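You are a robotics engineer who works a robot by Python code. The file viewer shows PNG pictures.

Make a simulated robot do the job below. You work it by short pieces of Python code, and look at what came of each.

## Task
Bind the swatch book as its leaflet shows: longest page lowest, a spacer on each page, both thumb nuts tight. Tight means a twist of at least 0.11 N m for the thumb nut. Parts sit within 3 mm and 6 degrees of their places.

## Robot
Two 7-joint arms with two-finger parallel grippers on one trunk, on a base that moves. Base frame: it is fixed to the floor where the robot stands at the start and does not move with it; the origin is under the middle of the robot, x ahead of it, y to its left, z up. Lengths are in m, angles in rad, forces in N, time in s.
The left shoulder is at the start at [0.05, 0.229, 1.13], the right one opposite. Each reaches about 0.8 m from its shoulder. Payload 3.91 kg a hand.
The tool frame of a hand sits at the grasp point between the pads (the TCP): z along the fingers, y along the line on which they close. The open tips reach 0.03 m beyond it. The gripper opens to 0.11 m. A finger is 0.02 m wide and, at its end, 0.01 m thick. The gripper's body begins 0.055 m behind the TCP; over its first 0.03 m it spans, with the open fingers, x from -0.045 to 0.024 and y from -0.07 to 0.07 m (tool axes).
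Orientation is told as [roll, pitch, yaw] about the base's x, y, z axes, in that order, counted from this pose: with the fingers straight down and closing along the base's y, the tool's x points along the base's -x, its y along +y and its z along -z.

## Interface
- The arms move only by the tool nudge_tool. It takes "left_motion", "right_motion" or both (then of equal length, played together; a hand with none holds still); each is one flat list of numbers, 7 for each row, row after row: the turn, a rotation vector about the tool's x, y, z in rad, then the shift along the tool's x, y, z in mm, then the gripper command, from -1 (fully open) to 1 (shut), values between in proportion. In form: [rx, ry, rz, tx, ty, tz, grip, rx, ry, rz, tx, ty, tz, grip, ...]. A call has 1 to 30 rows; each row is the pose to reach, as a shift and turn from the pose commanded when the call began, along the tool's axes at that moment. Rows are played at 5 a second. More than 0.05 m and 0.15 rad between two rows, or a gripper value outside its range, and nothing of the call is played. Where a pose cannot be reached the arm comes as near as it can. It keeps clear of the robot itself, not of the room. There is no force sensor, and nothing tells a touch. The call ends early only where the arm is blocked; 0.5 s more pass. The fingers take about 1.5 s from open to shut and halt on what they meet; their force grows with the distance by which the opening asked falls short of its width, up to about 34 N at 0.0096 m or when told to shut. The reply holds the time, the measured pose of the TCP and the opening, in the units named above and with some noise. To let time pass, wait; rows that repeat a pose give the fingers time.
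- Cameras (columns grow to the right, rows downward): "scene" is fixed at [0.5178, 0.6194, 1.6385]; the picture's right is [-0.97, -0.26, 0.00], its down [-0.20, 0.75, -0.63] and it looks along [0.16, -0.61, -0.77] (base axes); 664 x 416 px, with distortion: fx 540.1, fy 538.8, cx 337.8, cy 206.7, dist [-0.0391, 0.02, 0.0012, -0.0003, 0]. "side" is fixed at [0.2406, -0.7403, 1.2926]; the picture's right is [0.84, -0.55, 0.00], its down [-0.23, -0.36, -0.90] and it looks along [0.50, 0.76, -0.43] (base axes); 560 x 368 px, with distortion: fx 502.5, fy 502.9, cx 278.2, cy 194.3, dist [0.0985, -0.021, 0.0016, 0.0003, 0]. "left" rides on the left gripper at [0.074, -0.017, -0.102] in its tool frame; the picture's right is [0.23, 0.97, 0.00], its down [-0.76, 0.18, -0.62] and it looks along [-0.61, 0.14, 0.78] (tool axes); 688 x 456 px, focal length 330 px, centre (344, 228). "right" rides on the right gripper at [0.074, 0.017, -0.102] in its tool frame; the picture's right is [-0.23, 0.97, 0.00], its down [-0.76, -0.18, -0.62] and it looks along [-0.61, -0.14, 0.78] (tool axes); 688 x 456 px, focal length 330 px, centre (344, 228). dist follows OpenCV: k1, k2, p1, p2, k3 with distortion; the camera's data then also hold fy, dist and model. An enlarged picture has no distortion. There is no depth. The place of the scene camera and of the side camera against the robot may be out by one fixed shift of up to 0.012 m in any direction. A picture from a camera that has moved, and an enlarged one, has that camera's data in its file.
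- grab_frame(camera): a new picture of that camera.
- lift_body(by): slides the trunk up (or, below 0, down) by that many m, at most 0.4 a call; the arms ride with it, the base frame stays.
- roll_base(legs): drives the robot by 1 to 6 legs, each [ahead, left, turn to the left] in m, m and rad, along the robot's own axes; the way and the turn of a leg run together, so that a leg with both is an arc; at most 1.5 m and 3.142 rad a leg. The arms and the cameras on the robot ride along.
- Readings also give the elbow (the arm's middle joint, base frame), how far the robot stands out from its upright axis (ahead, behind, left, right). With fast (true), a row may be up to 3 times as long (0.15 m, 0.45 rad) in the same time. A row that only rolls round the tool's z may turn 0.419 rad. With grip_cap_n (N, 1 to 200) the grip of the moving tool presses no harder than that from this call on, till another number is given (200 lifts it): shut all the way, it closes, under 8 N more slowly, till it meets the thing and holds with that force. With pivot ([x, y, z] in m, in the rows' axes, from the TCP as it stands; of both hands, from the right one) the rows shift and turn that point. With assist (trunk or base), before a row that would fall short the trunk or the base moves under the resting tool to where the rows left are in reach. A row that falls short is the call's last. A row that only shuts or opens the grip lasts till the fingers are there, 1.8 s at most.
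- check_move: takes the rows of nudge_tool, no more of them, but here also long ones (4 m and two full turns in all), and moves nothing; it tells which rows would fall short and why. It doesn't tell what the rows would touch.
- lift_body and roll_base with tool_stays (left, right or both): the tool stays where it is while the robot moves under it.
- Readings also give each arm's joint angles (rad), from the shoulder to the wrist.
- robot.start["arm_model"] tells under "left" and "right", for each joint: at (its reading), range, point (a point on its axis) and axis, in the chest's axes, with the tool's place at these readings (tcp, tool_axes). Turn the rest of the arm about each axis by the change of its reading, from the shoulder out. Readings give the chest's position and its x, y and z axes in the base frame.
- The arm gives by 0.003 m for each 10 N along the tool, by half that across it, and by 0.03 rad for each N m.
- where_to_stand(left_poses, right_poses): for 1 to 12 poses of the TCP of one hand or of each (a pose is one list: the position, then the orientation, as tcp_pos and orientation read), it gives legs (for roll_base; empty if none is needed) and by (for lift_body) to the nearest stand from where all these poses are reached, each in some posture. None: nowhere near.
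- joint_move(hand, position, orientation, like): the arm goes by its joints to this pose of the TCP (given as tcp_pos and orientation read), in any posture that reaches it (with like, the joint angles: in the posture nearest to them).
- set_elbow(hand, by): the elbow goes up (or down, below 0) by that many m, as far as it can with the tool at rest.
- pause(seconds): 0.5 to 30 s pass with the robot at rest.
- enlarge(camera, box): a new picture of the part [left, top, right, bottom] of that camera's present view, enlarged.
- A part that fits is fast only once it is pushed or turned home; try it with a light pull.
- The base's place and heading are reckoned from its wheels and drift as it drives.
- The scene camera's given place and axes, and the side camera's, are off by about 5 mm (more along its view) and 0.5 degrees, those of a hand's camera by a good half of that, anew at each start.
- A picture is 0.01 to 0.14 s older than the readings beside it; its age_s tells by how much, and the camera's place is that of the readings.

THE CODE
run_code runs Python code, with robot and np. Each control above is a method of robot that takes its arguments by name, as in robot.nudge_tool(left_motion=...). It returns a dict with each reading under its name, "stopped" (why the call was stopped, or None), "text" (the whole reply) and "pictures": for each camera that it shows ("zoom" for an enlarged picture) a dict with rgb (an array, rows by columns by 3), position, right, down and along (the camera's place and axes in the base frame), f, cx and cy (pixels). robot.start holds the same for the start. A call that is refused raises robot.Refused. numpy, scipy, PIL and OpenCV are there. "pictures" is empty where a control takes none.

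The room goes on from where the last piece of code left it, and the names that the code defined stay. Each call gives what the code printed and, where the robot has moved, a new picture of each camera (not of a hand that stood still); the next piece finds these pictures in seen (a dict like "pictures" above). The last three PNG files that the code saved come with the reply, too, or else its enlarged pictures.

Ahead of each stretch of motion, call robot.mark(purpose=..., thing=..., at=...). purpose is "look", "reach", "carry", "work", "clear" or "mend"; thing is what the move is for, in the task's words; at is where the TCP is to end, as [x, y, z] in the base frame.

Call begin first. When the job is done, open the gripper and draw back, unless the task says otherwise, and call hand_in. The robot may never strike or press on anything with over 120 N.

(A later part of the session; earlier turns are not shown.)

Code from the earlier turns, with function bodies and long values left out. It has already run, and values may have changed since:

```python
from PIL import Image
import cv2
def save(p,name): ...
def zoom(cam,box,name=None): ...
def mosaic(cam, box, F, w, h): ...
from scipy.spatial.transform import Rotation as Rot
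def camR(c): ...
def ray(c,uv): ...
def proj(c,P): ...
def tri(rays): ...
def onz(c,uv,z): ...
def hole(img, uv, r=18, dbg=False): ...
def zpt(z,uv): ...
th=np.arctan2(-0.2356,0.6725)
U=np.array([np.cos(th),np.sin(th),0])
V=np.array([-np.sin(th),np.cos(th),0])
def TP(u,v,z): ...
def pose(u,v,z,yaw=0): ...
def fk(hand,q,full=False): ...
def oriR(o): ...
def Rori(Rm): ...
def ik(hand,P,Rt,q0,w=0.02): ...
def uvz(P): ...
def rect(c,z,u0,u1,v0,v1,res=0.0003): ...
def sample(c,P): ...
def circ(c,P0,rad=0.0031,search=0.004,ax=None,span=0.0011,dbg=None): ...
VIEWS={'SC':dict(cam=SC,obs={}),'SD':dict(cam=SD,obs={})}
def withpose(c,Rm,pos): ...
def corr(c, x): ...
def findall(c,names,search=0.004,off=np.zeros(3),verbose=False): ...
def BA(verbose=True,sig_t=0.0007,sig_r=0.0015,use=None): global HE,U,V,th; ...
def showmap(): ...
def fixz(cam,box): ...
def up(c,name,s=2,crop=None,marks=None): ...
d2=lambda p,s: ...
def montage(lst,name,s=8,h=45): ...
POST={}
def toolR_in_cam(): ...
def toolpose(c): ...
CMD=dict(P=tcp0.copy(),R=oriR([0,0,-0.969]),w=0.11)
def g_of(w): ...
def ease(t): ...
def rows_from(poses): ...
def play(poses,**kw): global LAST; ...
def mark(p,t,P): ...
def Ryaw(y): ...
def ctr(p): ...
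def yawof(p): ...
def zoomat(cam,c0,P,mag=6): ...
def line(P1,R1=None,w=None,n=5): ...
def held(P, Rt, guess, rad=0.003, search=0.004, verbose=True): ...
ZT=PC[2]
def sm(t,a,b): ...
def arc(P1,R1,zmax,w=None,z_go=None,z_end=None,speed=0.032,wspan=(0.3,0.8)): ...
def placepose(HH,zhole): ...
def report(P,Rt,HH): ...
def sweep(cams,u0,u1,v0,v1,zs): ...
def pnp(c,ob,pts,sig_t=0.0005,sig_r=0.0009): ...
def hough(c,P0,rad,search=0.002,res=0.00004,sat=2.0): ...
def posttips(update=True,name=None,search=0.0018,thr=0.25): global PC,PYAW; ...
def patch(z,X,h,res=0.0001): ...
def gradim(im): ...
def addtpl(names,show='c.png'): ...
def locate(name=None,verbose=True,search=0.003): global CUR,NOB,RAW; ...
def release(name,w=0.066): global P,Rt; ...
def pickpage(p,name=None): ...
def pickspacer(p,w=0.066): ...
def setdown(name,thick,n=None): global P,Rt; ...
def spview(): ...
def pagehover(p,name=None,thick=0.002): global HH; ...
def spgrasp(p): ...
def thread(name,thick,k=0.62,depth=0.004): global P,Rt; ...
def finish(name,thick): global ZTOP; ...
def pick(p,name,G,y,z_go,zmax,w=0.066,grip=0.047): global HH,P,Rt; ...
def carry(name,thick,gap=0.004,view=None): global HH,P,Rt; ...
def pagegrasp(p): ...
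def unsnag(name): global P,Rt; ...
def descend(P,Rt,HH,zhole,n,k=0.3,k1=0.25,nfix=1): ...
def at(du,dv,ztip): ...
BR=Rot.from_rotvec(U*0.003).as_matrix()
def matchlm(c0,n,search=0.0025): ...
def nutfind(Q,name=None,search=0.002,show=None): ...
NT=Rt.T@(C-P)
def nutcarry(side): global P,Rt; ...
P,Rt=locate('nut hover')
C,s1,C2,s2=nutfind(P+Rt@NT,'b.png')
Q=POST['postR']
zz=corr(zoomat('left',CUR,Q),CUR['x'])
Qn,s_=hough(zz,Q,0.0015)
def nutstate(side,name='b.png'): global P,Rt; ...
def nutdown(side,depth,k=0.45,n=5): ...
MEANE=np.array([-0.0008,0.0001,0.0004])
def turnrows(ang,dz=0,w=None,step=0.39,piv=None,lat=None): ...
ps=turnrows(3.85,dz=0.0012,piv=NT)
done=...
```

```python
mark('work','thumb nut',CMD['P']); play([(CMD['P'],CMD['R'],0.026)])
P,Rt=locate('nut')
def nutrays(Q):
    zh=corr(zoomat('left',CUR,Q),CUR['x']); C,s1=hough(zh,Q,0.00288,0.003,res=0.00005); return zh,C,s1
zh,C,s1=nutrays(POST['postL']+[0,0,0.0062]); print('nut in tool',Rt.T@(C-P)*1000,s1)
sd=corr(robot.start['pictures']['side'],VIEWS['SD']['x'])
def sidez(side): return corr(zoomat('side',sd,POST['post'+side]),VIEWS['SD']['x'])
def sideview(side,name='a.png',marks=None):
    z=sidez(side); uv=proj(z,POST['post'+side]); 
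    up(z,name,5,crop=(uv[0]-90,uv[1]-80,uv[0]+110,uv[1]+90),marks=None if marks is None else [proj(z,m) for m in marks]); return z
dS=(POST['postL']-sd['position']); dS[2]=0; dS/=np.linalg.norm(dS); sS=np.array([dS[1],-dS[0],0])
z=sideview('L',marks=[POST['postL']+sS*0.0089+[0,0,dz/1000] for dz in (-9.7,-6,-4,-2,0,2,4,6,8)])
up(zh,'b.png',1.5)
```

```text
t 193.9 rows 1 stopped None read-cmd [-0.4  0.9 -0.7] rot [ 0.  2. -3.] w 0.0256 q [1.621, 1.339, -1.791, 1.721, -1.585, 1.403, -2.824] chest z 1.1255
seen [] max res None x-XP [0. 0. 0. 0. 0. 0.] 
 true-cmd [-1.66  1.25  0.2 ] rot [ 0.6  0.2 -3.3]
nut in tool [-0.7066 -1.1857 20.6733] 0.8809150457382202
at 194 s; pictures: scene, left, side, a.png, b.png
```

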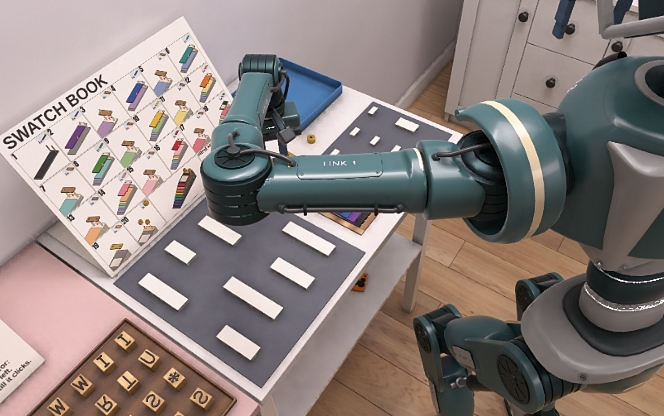

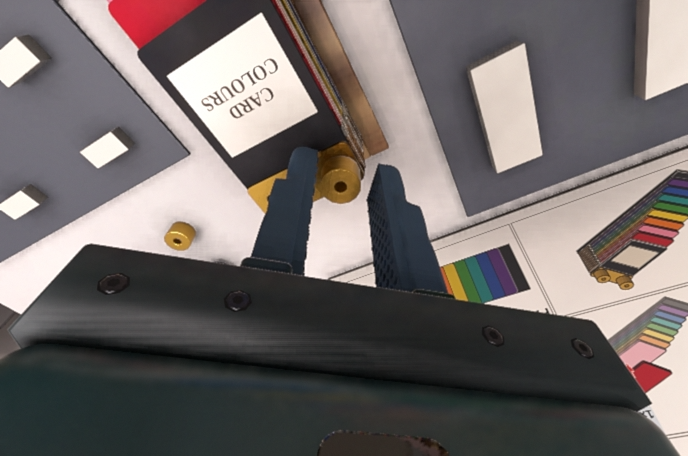

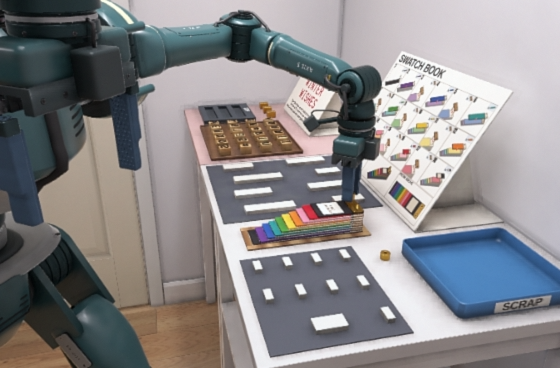

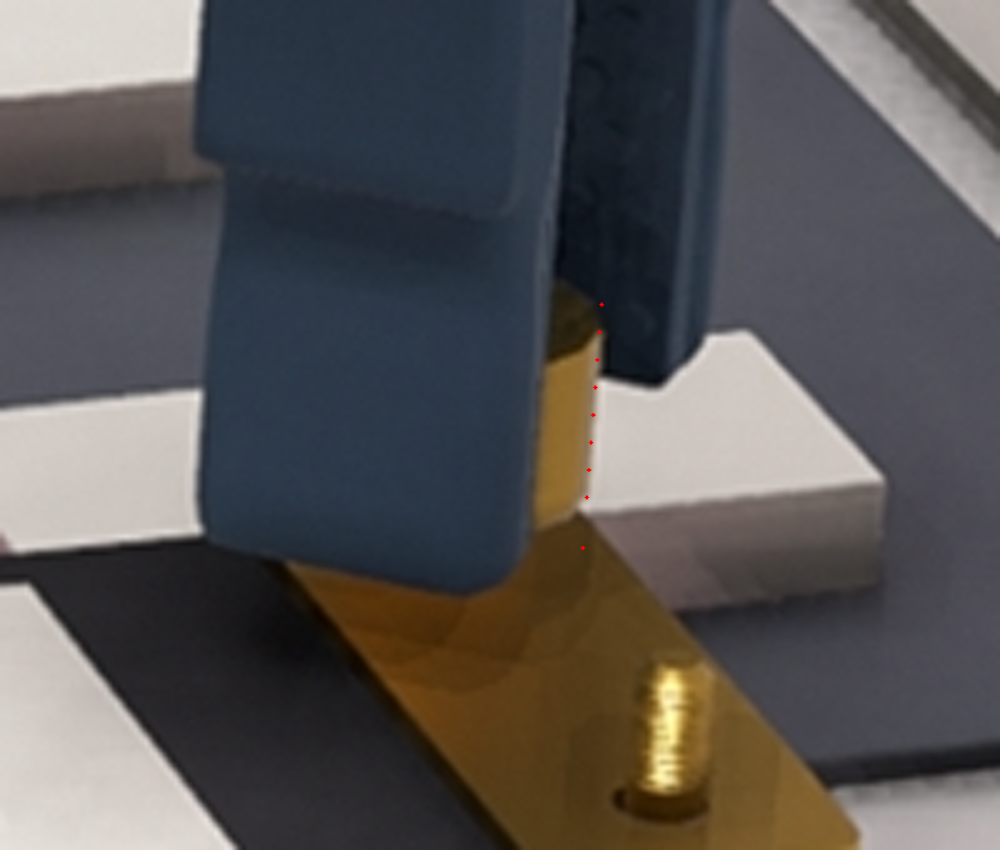

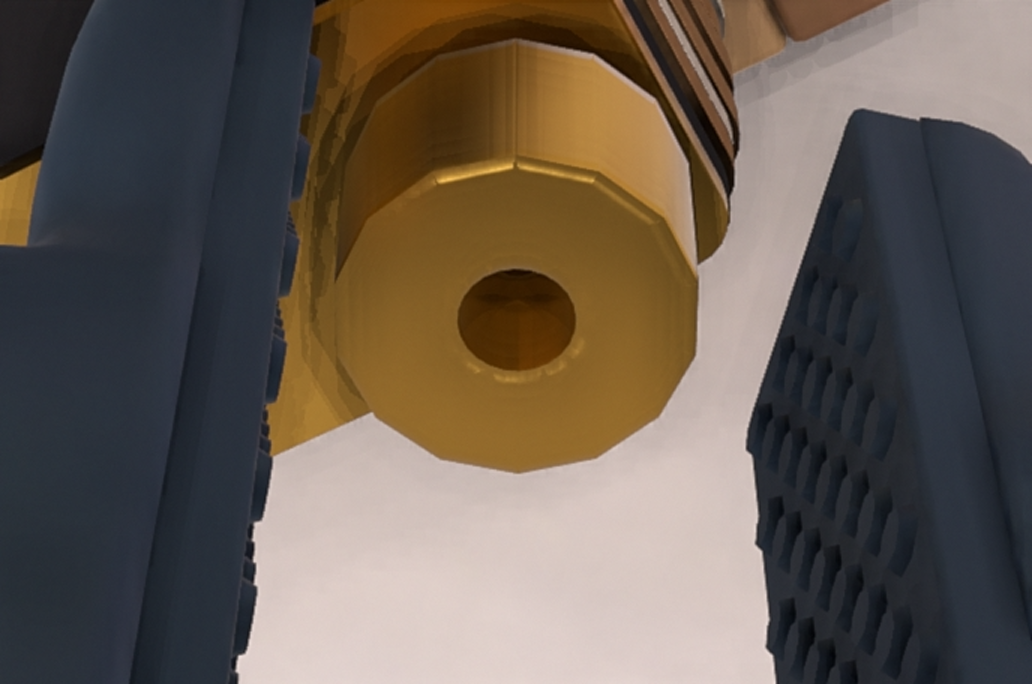

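```python
print('cmd - post',uvz(CMD['P']-POST['postL'])*1000)
def windback(side,ztip,ang=5.7,open_first=True,aim=None):
    global P,Rt
    T=POST['post'+side].copy(); T[2]=ztip+0.030; T=T-TP(*(MEANE if aim is None else aim))
    ps=[(CMD['P'],CMD['R'],0.026)] if open_first else []
    ps+=turnrows(-ang,w=0.026,step=0.41,lat=T-CMD['P'])
    return ps
ps=windback('L',0.8555,open_first=False,aim=np.array([-0.0005,0.0005,0.0002]))
print(len(ps),robot.check_move(left_motion=rows_from(ps))['text'])
mark('work','thumb nut',ps[-1][0]); play(ps)
P,Rt=locate('nut')
zh,C,s1=nutrays(POST['postL']+[0,0,0.0062]); print('nut in tool',Rt.T@(C-P)*1000,s1,'hand - nut',uvz(P-C)*1000)
z=sideview('L',marks=[POST['postL']+sS*0.0089+[0,0,dz/1000] for dz in (-9.7,-6,-4,-2,0,2,4,6,8)])
up(zh,'b.png',1.5)
```

```text
cmd - post [ 0.8017  0.6352 26.6771]
15 every row is in reach
t 197.4 rows 15 stopped None read-cmd [-3.3 -0.5  0.3] rot [-2. -1.  0.] w 0.0256 q [1.632, 1.337, -1.806, 1.728, -1.587, 1.395, 2.89] chest z 1.128
seen [] max res None x-XP [0. 0. 0. 0. 0. 0.] 
 true-cmd [-1.8   1.63 -0.21] rot [-2.5 -2.8  2.1]
nut in tool [ 0.8588  1.0221 19.6821] 0.8741722702980042 hand - nut [-0.7984 -1.1195 19.6794]
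at 197 s; pictures: scene, left, side, a.png, b.png
```

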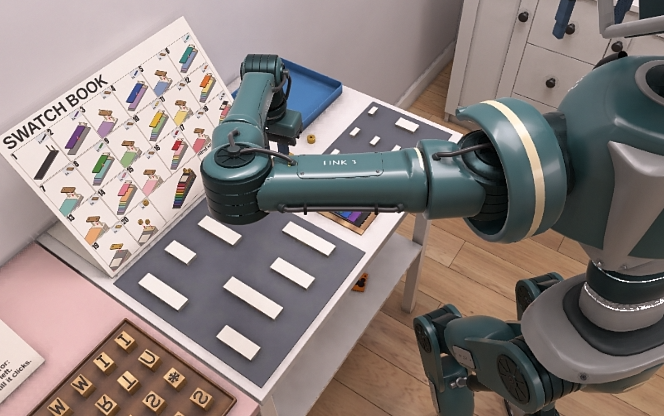

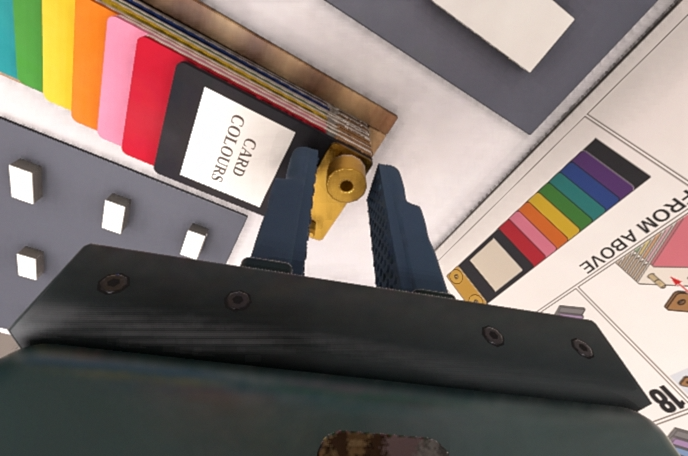

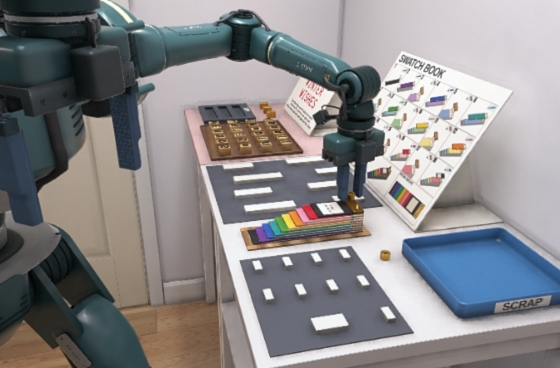

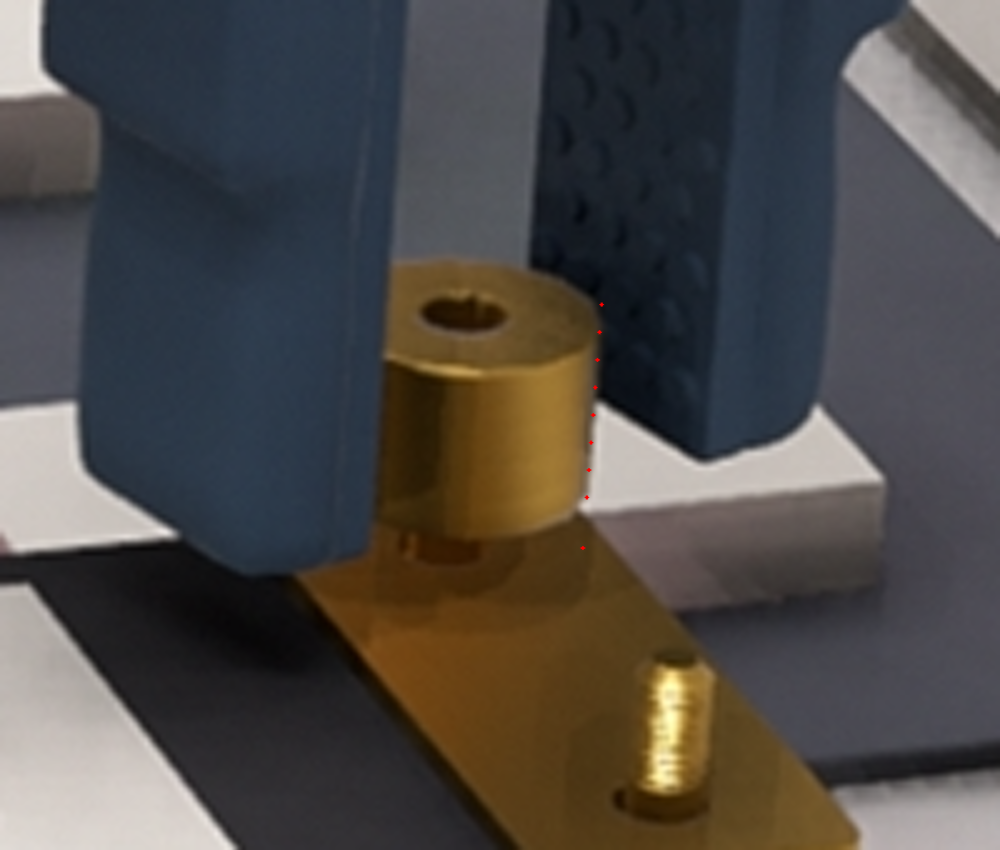

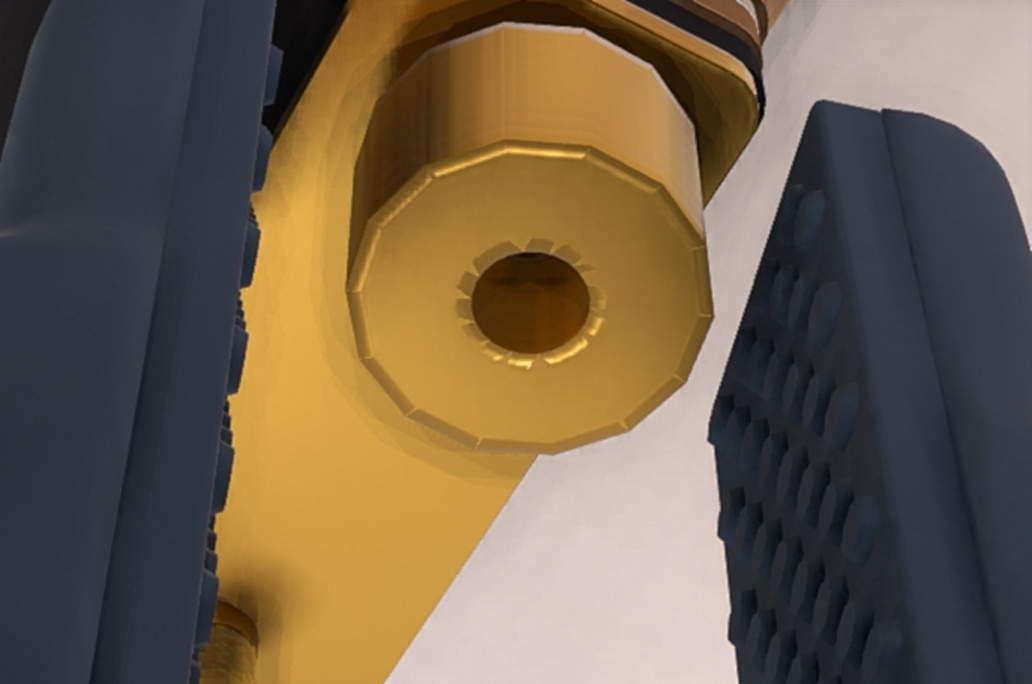

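```python
def nutheight(side,guess):
    z=sidez(side); best=None
    Q=POST['post'+side]+[0,0,guess]
    h=circ(z,Q,rad=0.00288,search=0.003)
    if h is None or h['inl']<0.4: print('not seen',h); return None
    o,d=ray(z,h['uv']); Pp=POST['post'+side]; t=((Pp-o)[:2]@d[:2])/(d[:2]@d[:2]); X=o+d*t
    print('nut top above post tip',round((X[2]-ZT)*1000,2),'underside above plate',round((X[2]-0.012-0.8495)*1000,2),'sideways',round(((X-Pp)@sS)*1000,2),'inl',round(h['inl'],2))
    return X[2]
zt=nutheight('L',0.0065)
zh,C,s1=nutrays(np.r_[POST['postL'][:2],zt]); print('nut in tool',Rt.T@(C-P)*1000,s1,'hand - nut',uvz(P-C)*1000)
```

```text
nut top above post tip 6.59 underside above plate 4.3 sideways 0.01 inl 0.97
nut in tool [ 1.1266  0.9966 19.2877] 0.8593149185180664 hand - nut [-0.6984 -1.3695 19.2851]
at 197 s; pictures: 1295_zoom.png, 1296_zoom.png
```

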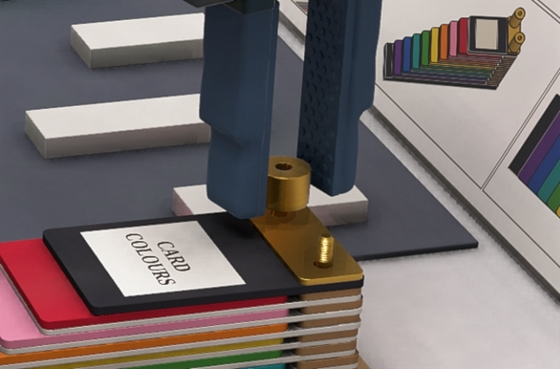

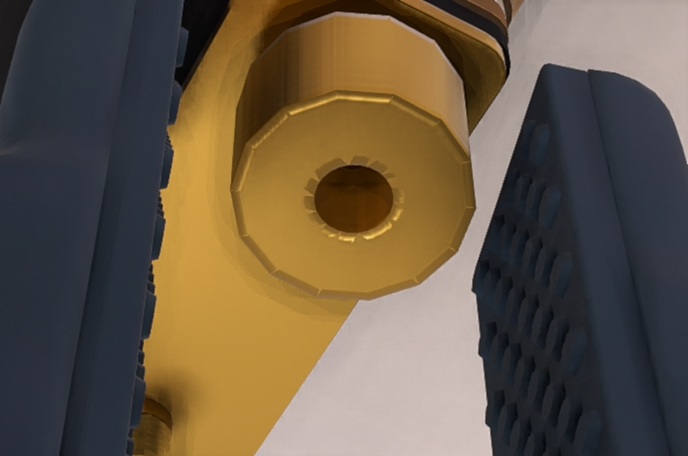

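```python
MEANE=np.array([-0.00085,0.0,0.0002])
def facet(z,C):
    """turn of the nut's 14 corners about the vertical, in degrees modulo 25.71"""
    an=np.linspace(0,2*np.pi,14*40,endpoint=False); rs=np.arange(0.0080,0.0094,0.00002)
    best=[]
    g=np.arange(-250,251)*0.00004
    im,ok=sample(z,C+g[:,None,None]*U+g[None,:,None]*V); im=cv2.GaussianBlur(im,(0,0),1.2); gu,gv=np.gradient(im,axis=(0,1))
    out=[]
    for ph in np.arange(0,360/14,0.25):
        sc_=0
        nn=np.radians(ph+360/28+np.arange(14)*360/14)
        tt=np.linspace(-0.0016,0.0016,17)
        vals=[]
        for rr in (0.00865,0.00872,0.0088):
            pu=rr*np.cos(nn)[:,None]-tt*np.sin(nn)[:,None]; pv=rr*np.sin(nn)[:,None]+tt*np.cos(nn)[:,None]
            i=np.round(pu/0.00004+250).astype(int); j=np.round(pv/0.00004+250).astype(int)
            a=np.linalg.norm(gu[i,j]*np.cos(nn)[:,None,None]+gv[i,j]*np.sin(nn)[:,None,None],axis=2)
            b=np.linalg.norm(-gu[i,j]*np.sin(nn)[:,None,None]+gv[i,j]*np.cos(nn)[:,None,None],axis=2)
            e=np.maximum(a-5*b,0); vals.append((e/(e+2)).mean(1))
        out.append(np.max(vals,0).mean())
    out=np.array(out); return float(np.arange(0,360/14,0.25)[out.argmax()]),float(out.max()-np.median(out))
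NUTLOG=[]
def nutlook(side,guess,name='b.png'):
    global P,Rt,NT,ZN
    P,Rt=locate('nut',verbose=False)
    zt=nutheight(side,guess); ZN=zt if zt is not None else ZT+guess
    zh,C,s1=nutrays(np.r_[POST['post'+side][:2],ZN]); NT=Rt.T@(C-P); ph=facet(zh,C)
    print('nut in tool',(NT*1000).round(2),round(s1,2),'hand - nut',(uvz(P-C)*1000).round(2),'corner phase',np.round(ph,2)); NUTLOG.append((side,ZN,ph))
    im,ok=patch(zh,C,0.012,res=0.00004); Image.fromarray(im.astype(np.uint8)).save(name)
    return im
def stroke(side,ang=5.7,dz=0.0008,step=0.39,close=True):
    piv=np.array([NT[0],0,0]); T=POST['post'+side]-TP(*MEANE); lat=T-(CMD['P']+CMD['R']@piv); lat[2]=0
    ps=turnrows(ang,dz=dz,w=0.0,step=step,piv=piv)
    ps=[(p_+lat*min(1,(i+1)/3),R_,w_) for i,(p_,R_,w_) in enumerate(ps)]
    if close: ps=[(CMD['P'],CMD['R'],0.0)]+ps
    mark('work','thumb nut',ps[-1][0]); return play(ps)
def back(side,ztip,ang=5.7):
    ps=windback(side,ztip,ang); mark('work','thumb nut',ps[-1][0]); return play(ps)
im0=nutlook('L',0.0065)
stroke('L')
P,Rt=locate('nut',verbose=False); zh,C,s1=nutrays(np.r_[POST['postL'][:2],ZN-0.0007]); print('end of stroke: nut in tool',Rt.T@(C-P)*1000,facet(zh,C))
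back('L',0.855)
im1=nutlook('L',0.0058)
Image.fromarray(np.hstack([im0,im1]).astype(np.uint8)).save('b.png'); z=sideview('L')
```

```text
nut top above post tip 6.59 underside above plate 4.3 sideways 0.0 inl 0.96
nut in tool [ 1.13  1.   19.29] 0.87 hand - nut [-0.7  -1.37 19.28] corner phase [24.75  0.37]
t 202.0 rows 17 stopped None read-cmd [-1.9  1.2  0.6] rot [-1.  6. -3.] w 0.0167 q [1.604, 1.335, -1.775, 1.716, -1.585, 1.401, -2.824] chest z 1.1272
end of stroke: nut in tool [ 0.2809  0.089  20.4796] (6.75, 0.22304031429429716)
t 206.0 rows 16 stopped None read-cmd [-3.3  0.2 -0.1] rot [ 2. -2.  1.] w 0.0255 q [1.592, 1.335, -1.772, 1.724, -1.599, 1.396, 2.892] chest z 1.1318
nut top above post tip 5.83 underside above plate 3.54 sideways 0.05 inl 0.89
nut in tool [-0.12  0.42 19.92] 0.89 hand - nut [-0.48 -0.11 19.92] corner phase [6.75 0.39]
at 206 s; pictures: scene, side, b.png, a.png
```

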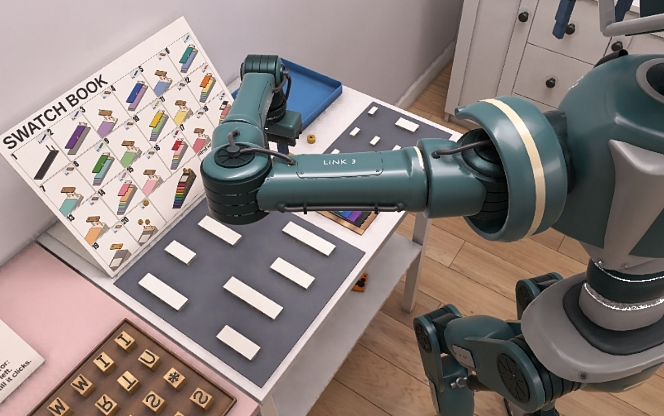

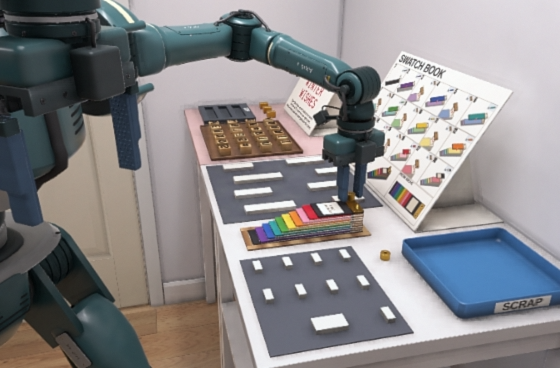

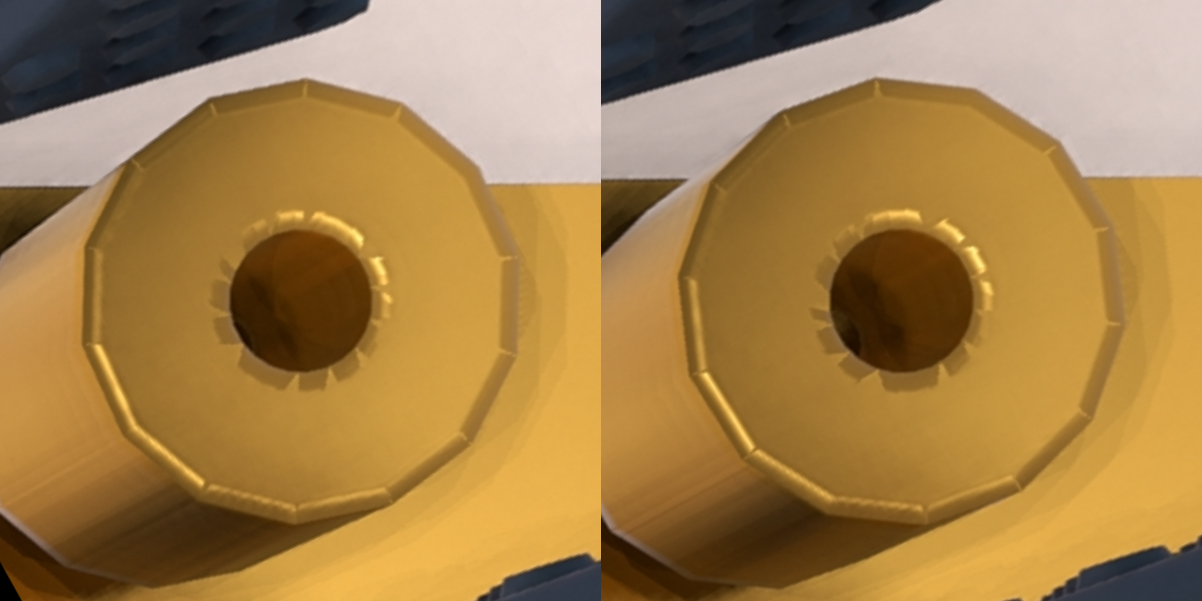

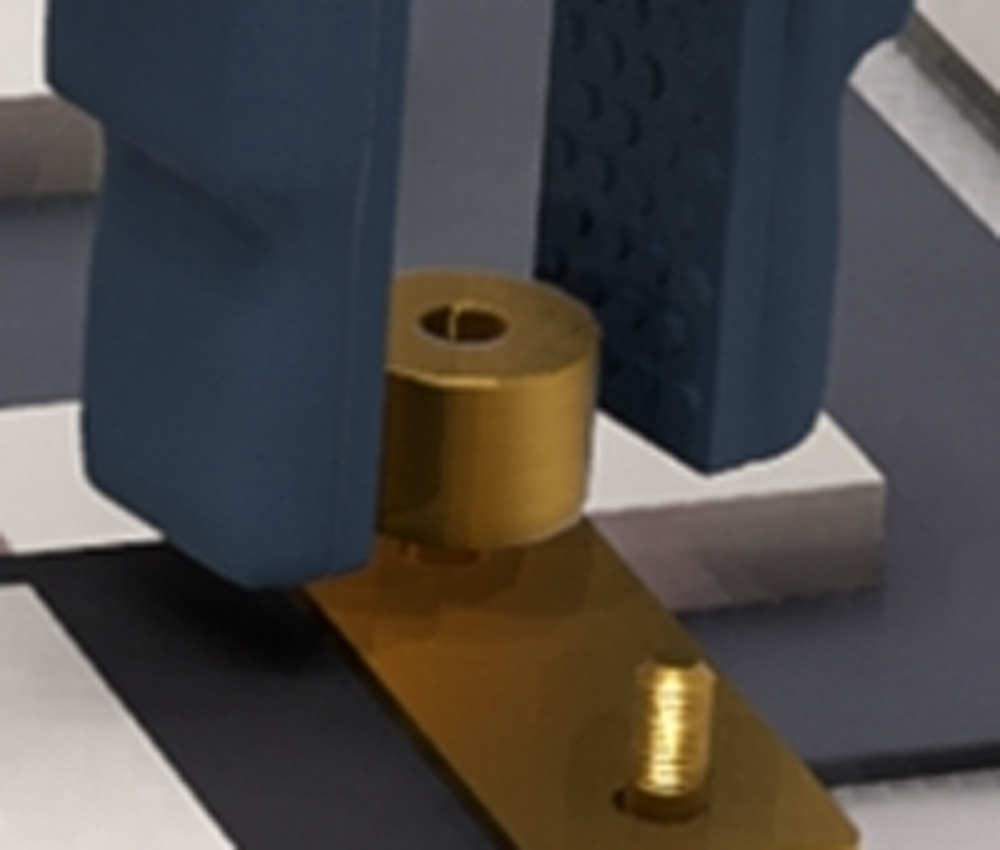

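```python
def cycle(side,name='b.png'):
    z0=ZN; ph0=NUTLOG[-1][2][0]
    stroke(side)
    back(side,max(z0-0.00075-0.0102,0.8532))
    im=nutlook(side,z0-ZT-0.0007,name)
    slip=(NUTLOG[-1][2][0]-(ph0-np.degrees(5.7))+360/28)%(360/14)-360/28
    print('>>> went down',round((z0-ZN)*1000,2),'phase off by',round(slip,1))
    return z0-ZN,slip
for i in range(4):
    dz,slip=cycle('L')
    if dz<0.0005 or abs(slip)>4: break
z=sideview('L')
```

```text
t 210.8 rows 17 stopped None read-cmd [-1.6 -0.9  1. ] rot [-3. -1.  1.] w 0.0164 q [1.592, 1.339, -1.765, 1.724, -1.595, 1.4, -2.812] chest z 1.1273
t 214.7 rows 16 stopped None read-cmd [-2.4  0.   1. ] rot [0. 4. 2.] w 0.0254 q [1.599, 1.333, -1.773, 1.717, -1.59, 1.398, 2.885] chest z 1.1306
nut top above post tip 5.1 underside above plate 2.81 sideways 0.05 inl 0.89
nut in tool [ 0.42  0.13 21.01] 0.87 hand - nut [ 0.03 -0.49 21.  ] corner phase [16.5   0.38]
>>> went down 0.73 phase off by 2.1
t 219.2 rows 17 stopped None read-cmd [-2.8  0.7  1.3] rot [-3. -1. -6.] w 0.0168 q [1.632, 1.335, -1.812, 1.723, -1.587, 1.389, -2.82] chest z 1.1284
t 223.6 rows 16 stopped None read-cmd [-2.5  0.5  0.5] rot [-2. -1. -3.] w 0.0255 q [1.587, 1.339, -1.77, 1.724, -1.597, 1.389, 2.885] chest z 1.1311
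nut top above post tip 4.38 underside above plate 2.08 sideways -0.15 inl 0.9
nut in tool [ 0.2   0.41 19.15] 0.84 hand - nut [-0.38 -0.32 19.15] corner phase [1.5  0.35]
>>> went down 0.72 phase off by 3.0
t 228.1 rows 17 stopped None read-cmd [-1.9  0.4 -0.5] rot [-0.  0.  6.] w 0.0173 q [1.58, 1.335, -1.758, 1.717, -1.593, 1.398, -2.813] chest z 1.1285
t 232.0 rows 16 stopped None read-cmd [-1.3  0.1 -0.6] rot [ 0. -0.  2.] w 0.0262 q [1.585, 1.333, -1.77, 1.717, -1.595, 1.391, 2.885] chest z 1.13
nut top above post tip 3.88 underside above plate 1.59 sideways 0.04 inl 0.85
nut in tool [ 0.33 -0.41 19.38] 0.81 hand - nut [ 0.46 -0.26 19.38] corner phase [22.25  0.35]
>>> went down 0.49 phase off by -12.7
at 232 s; pictures: scene, side, b.png, a.png
```

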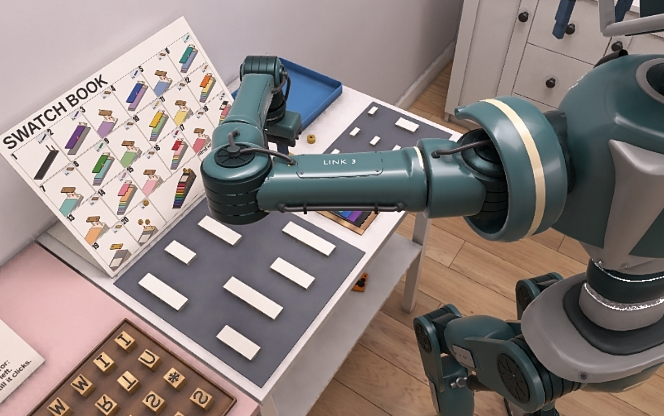

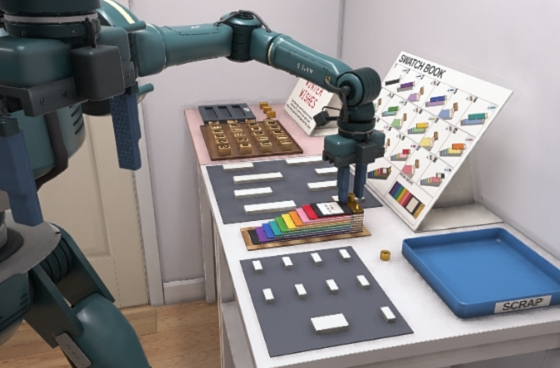

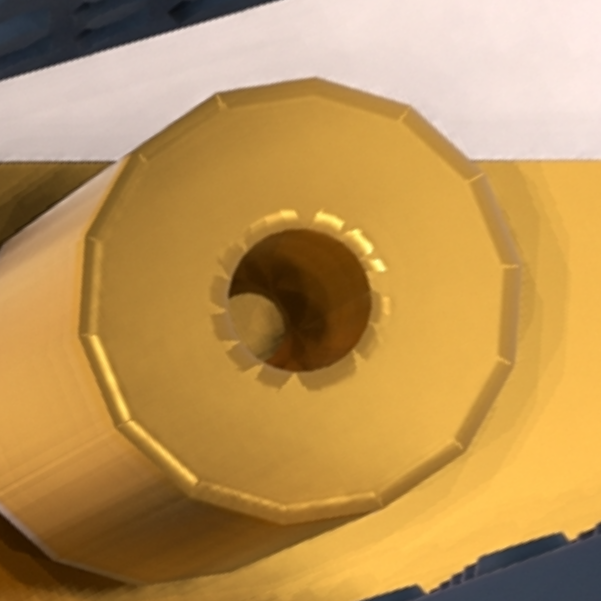

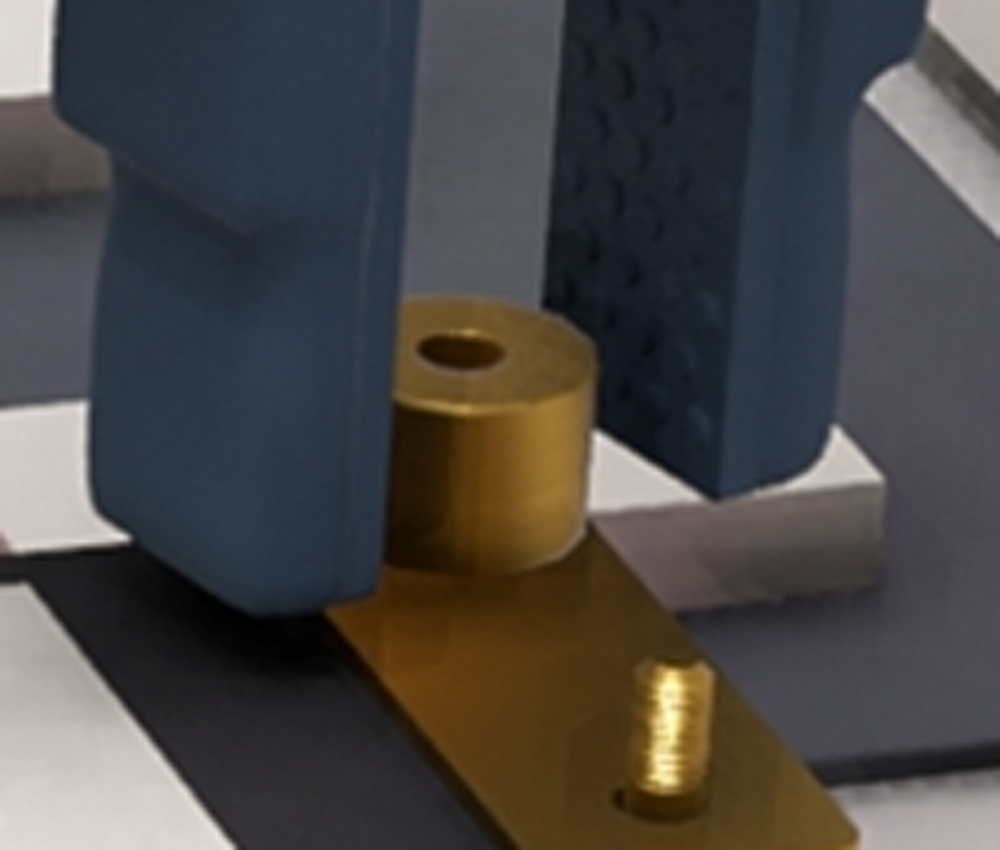

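```python
z=sidez('L')
def ring(C,r,n=60): return [C+r*(np.cos(a)*U+np.sin(a)*V) for a in np.linspace(0,2*np.pi,n,endpoint=False)]
PL=POST['postL'].copy(); PR=POST['postR'].copy()
mk=ring(np.r_[PL[:2],ZN],0.0088)+ring(np.r_[PL[:2],ZN-0.012],0.0088)[20:55]+ring(np.r_[PL[:2],0.8495],0.0088)[20:55]+ring(np.r_[PR[:2],0.8495],0.0031,24)+ring(PR,0.0015,12)
uv=proj(z,PL)
up(z,'a.png',8,crop=(uv[0]-50,uv[1]-40,uv[0]+110,uv[1]+110),marks=[proj(z,m) for m in mk])
up(z,'b.png',8,crop=(uv[0]-50,uv[1]-40,uv[0]+110,uv[1]+110))
up(zoom('left',[290,125,405,245]),'c.png',2)
```

```text
at 232 s; pictures: a.png, b.png, c.png
```

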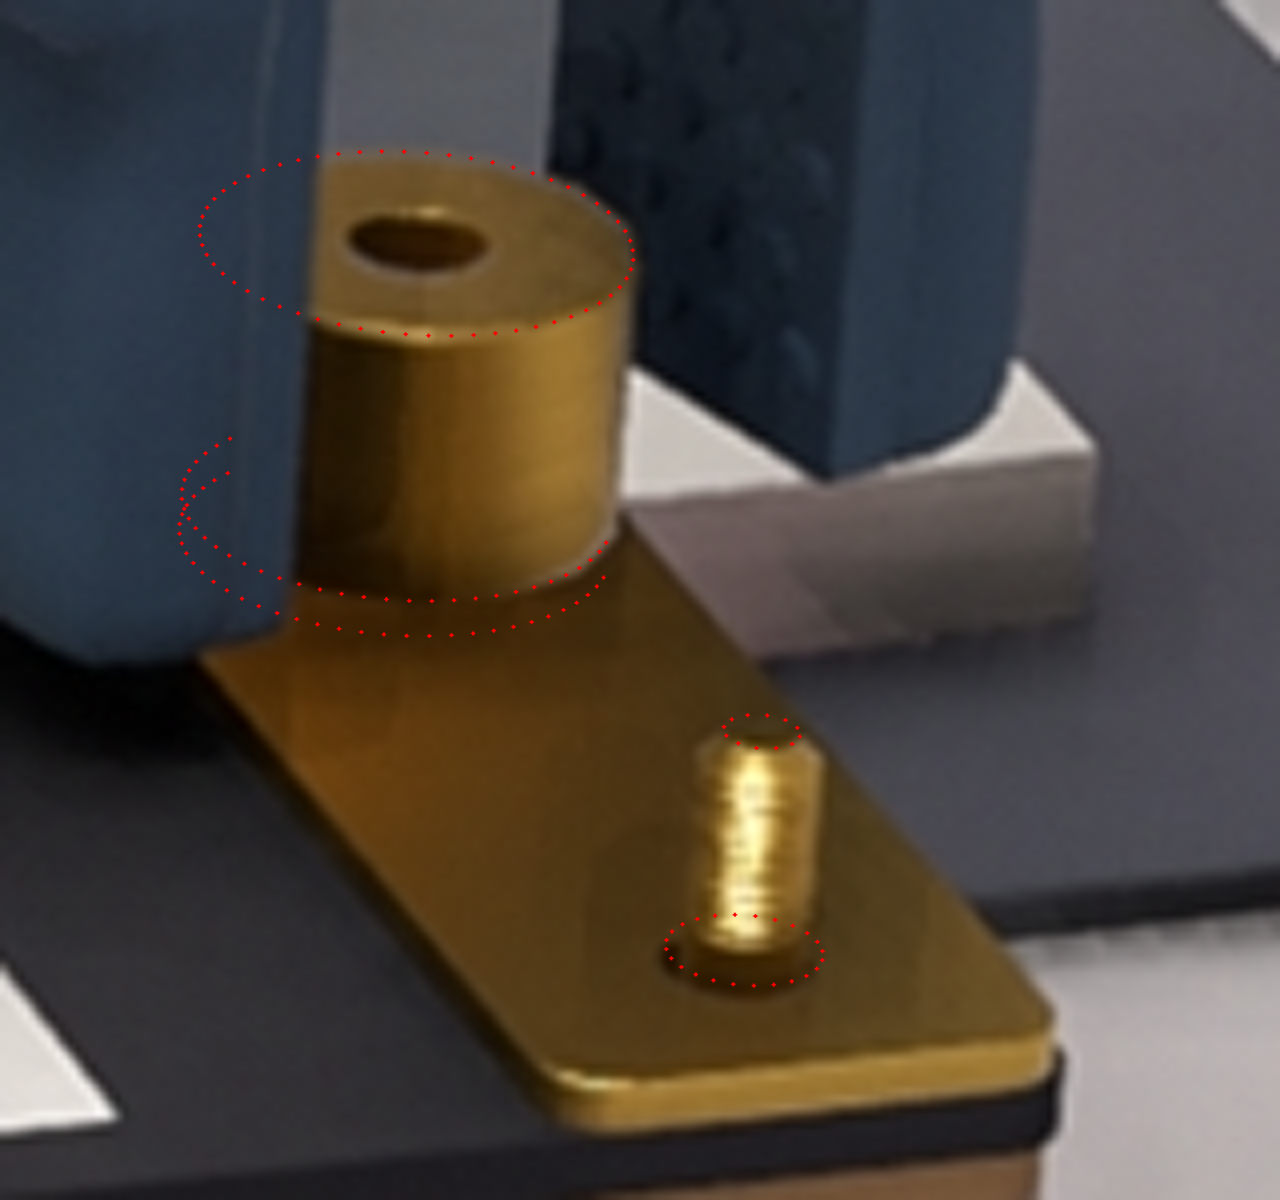

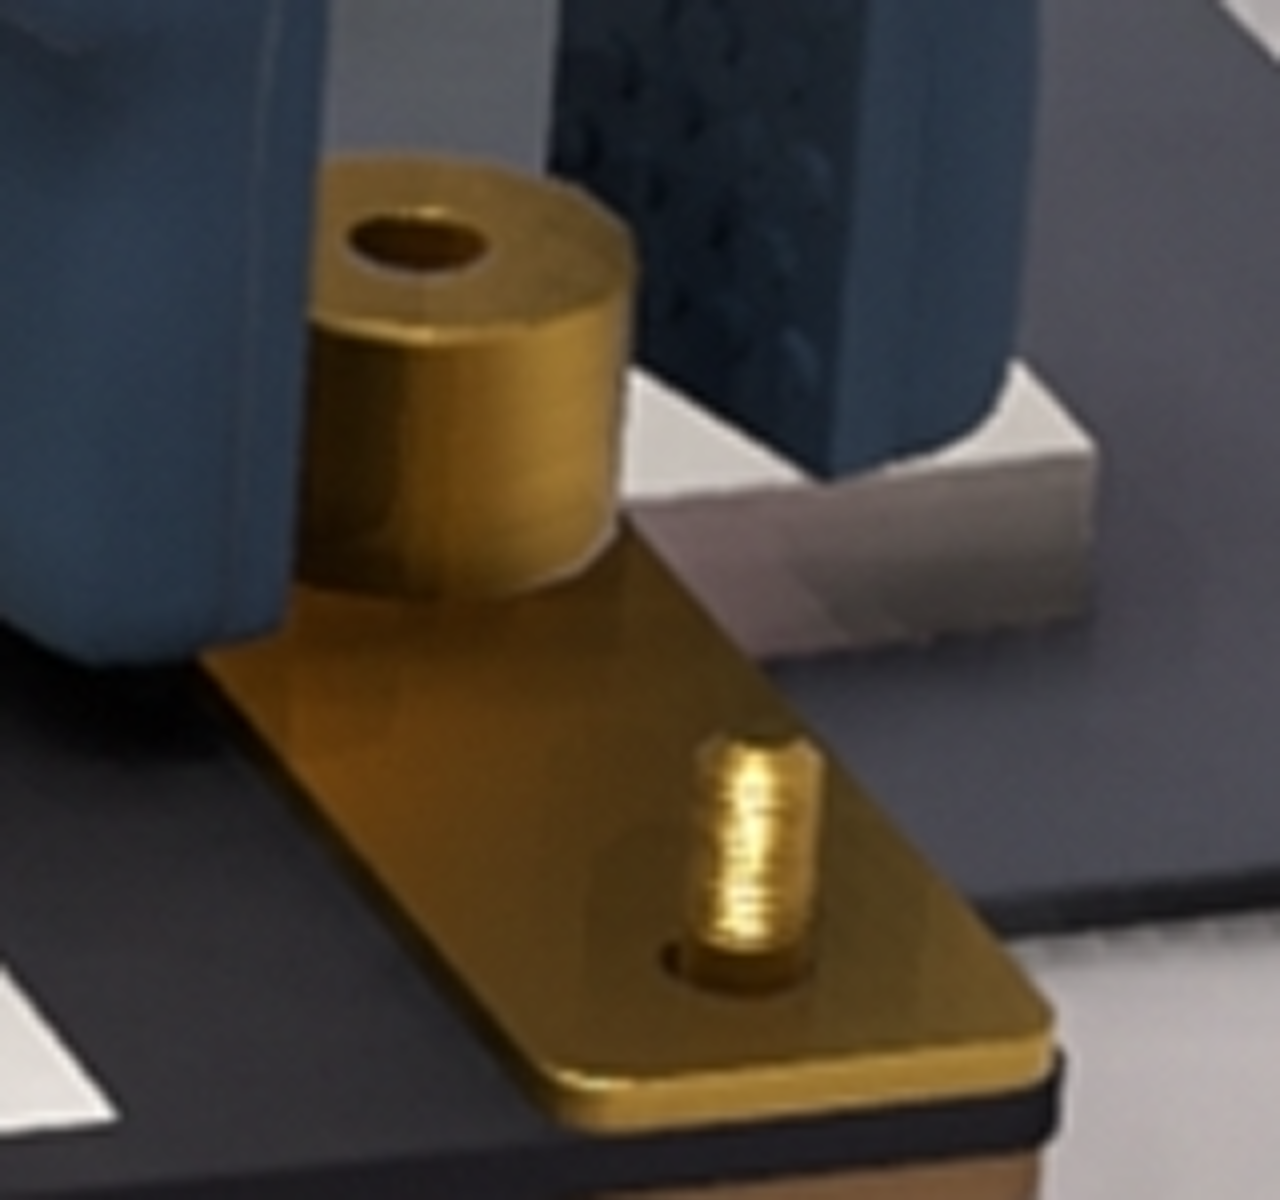

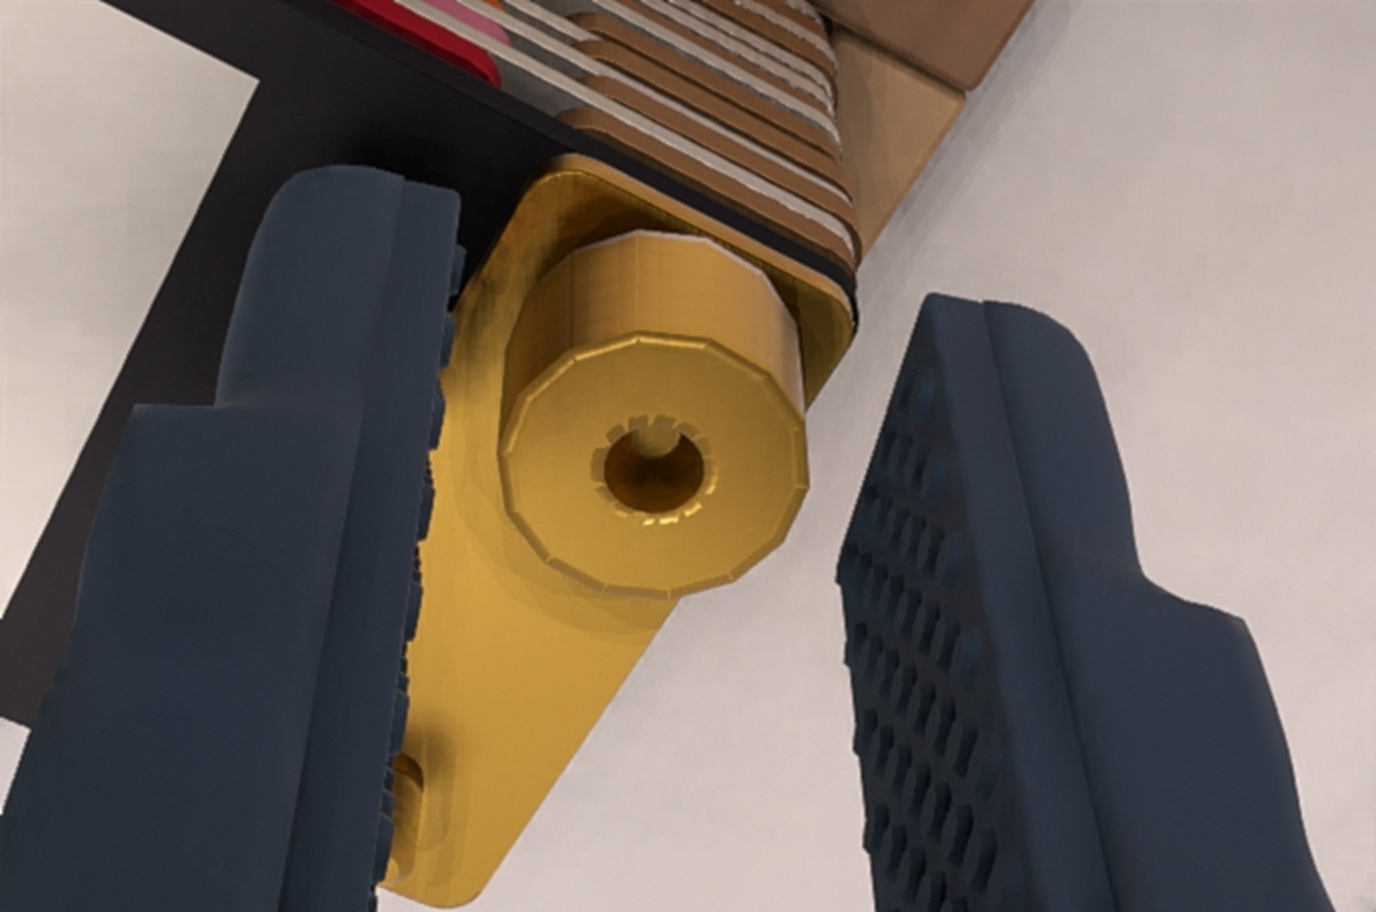

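```python
z=sideview('L','a.png')
sc_=robot.grab_frame(camera='scene')['pictures']['scene']
zs=zoomat('scene',sc_,POST['postL']); Image.fromarray(zs['rgb']).resize((1328,832),Image.BICUBIC).save('b.png')
lf=robot.grab_frame(camera='left')['pictures']['left']; Image.fromarray(lf['rgb']).resize((1376,912),Image.BICUBIC).save('c.png')
```

```text
at 232 s; pictures: a.png, b.png, c.png
```

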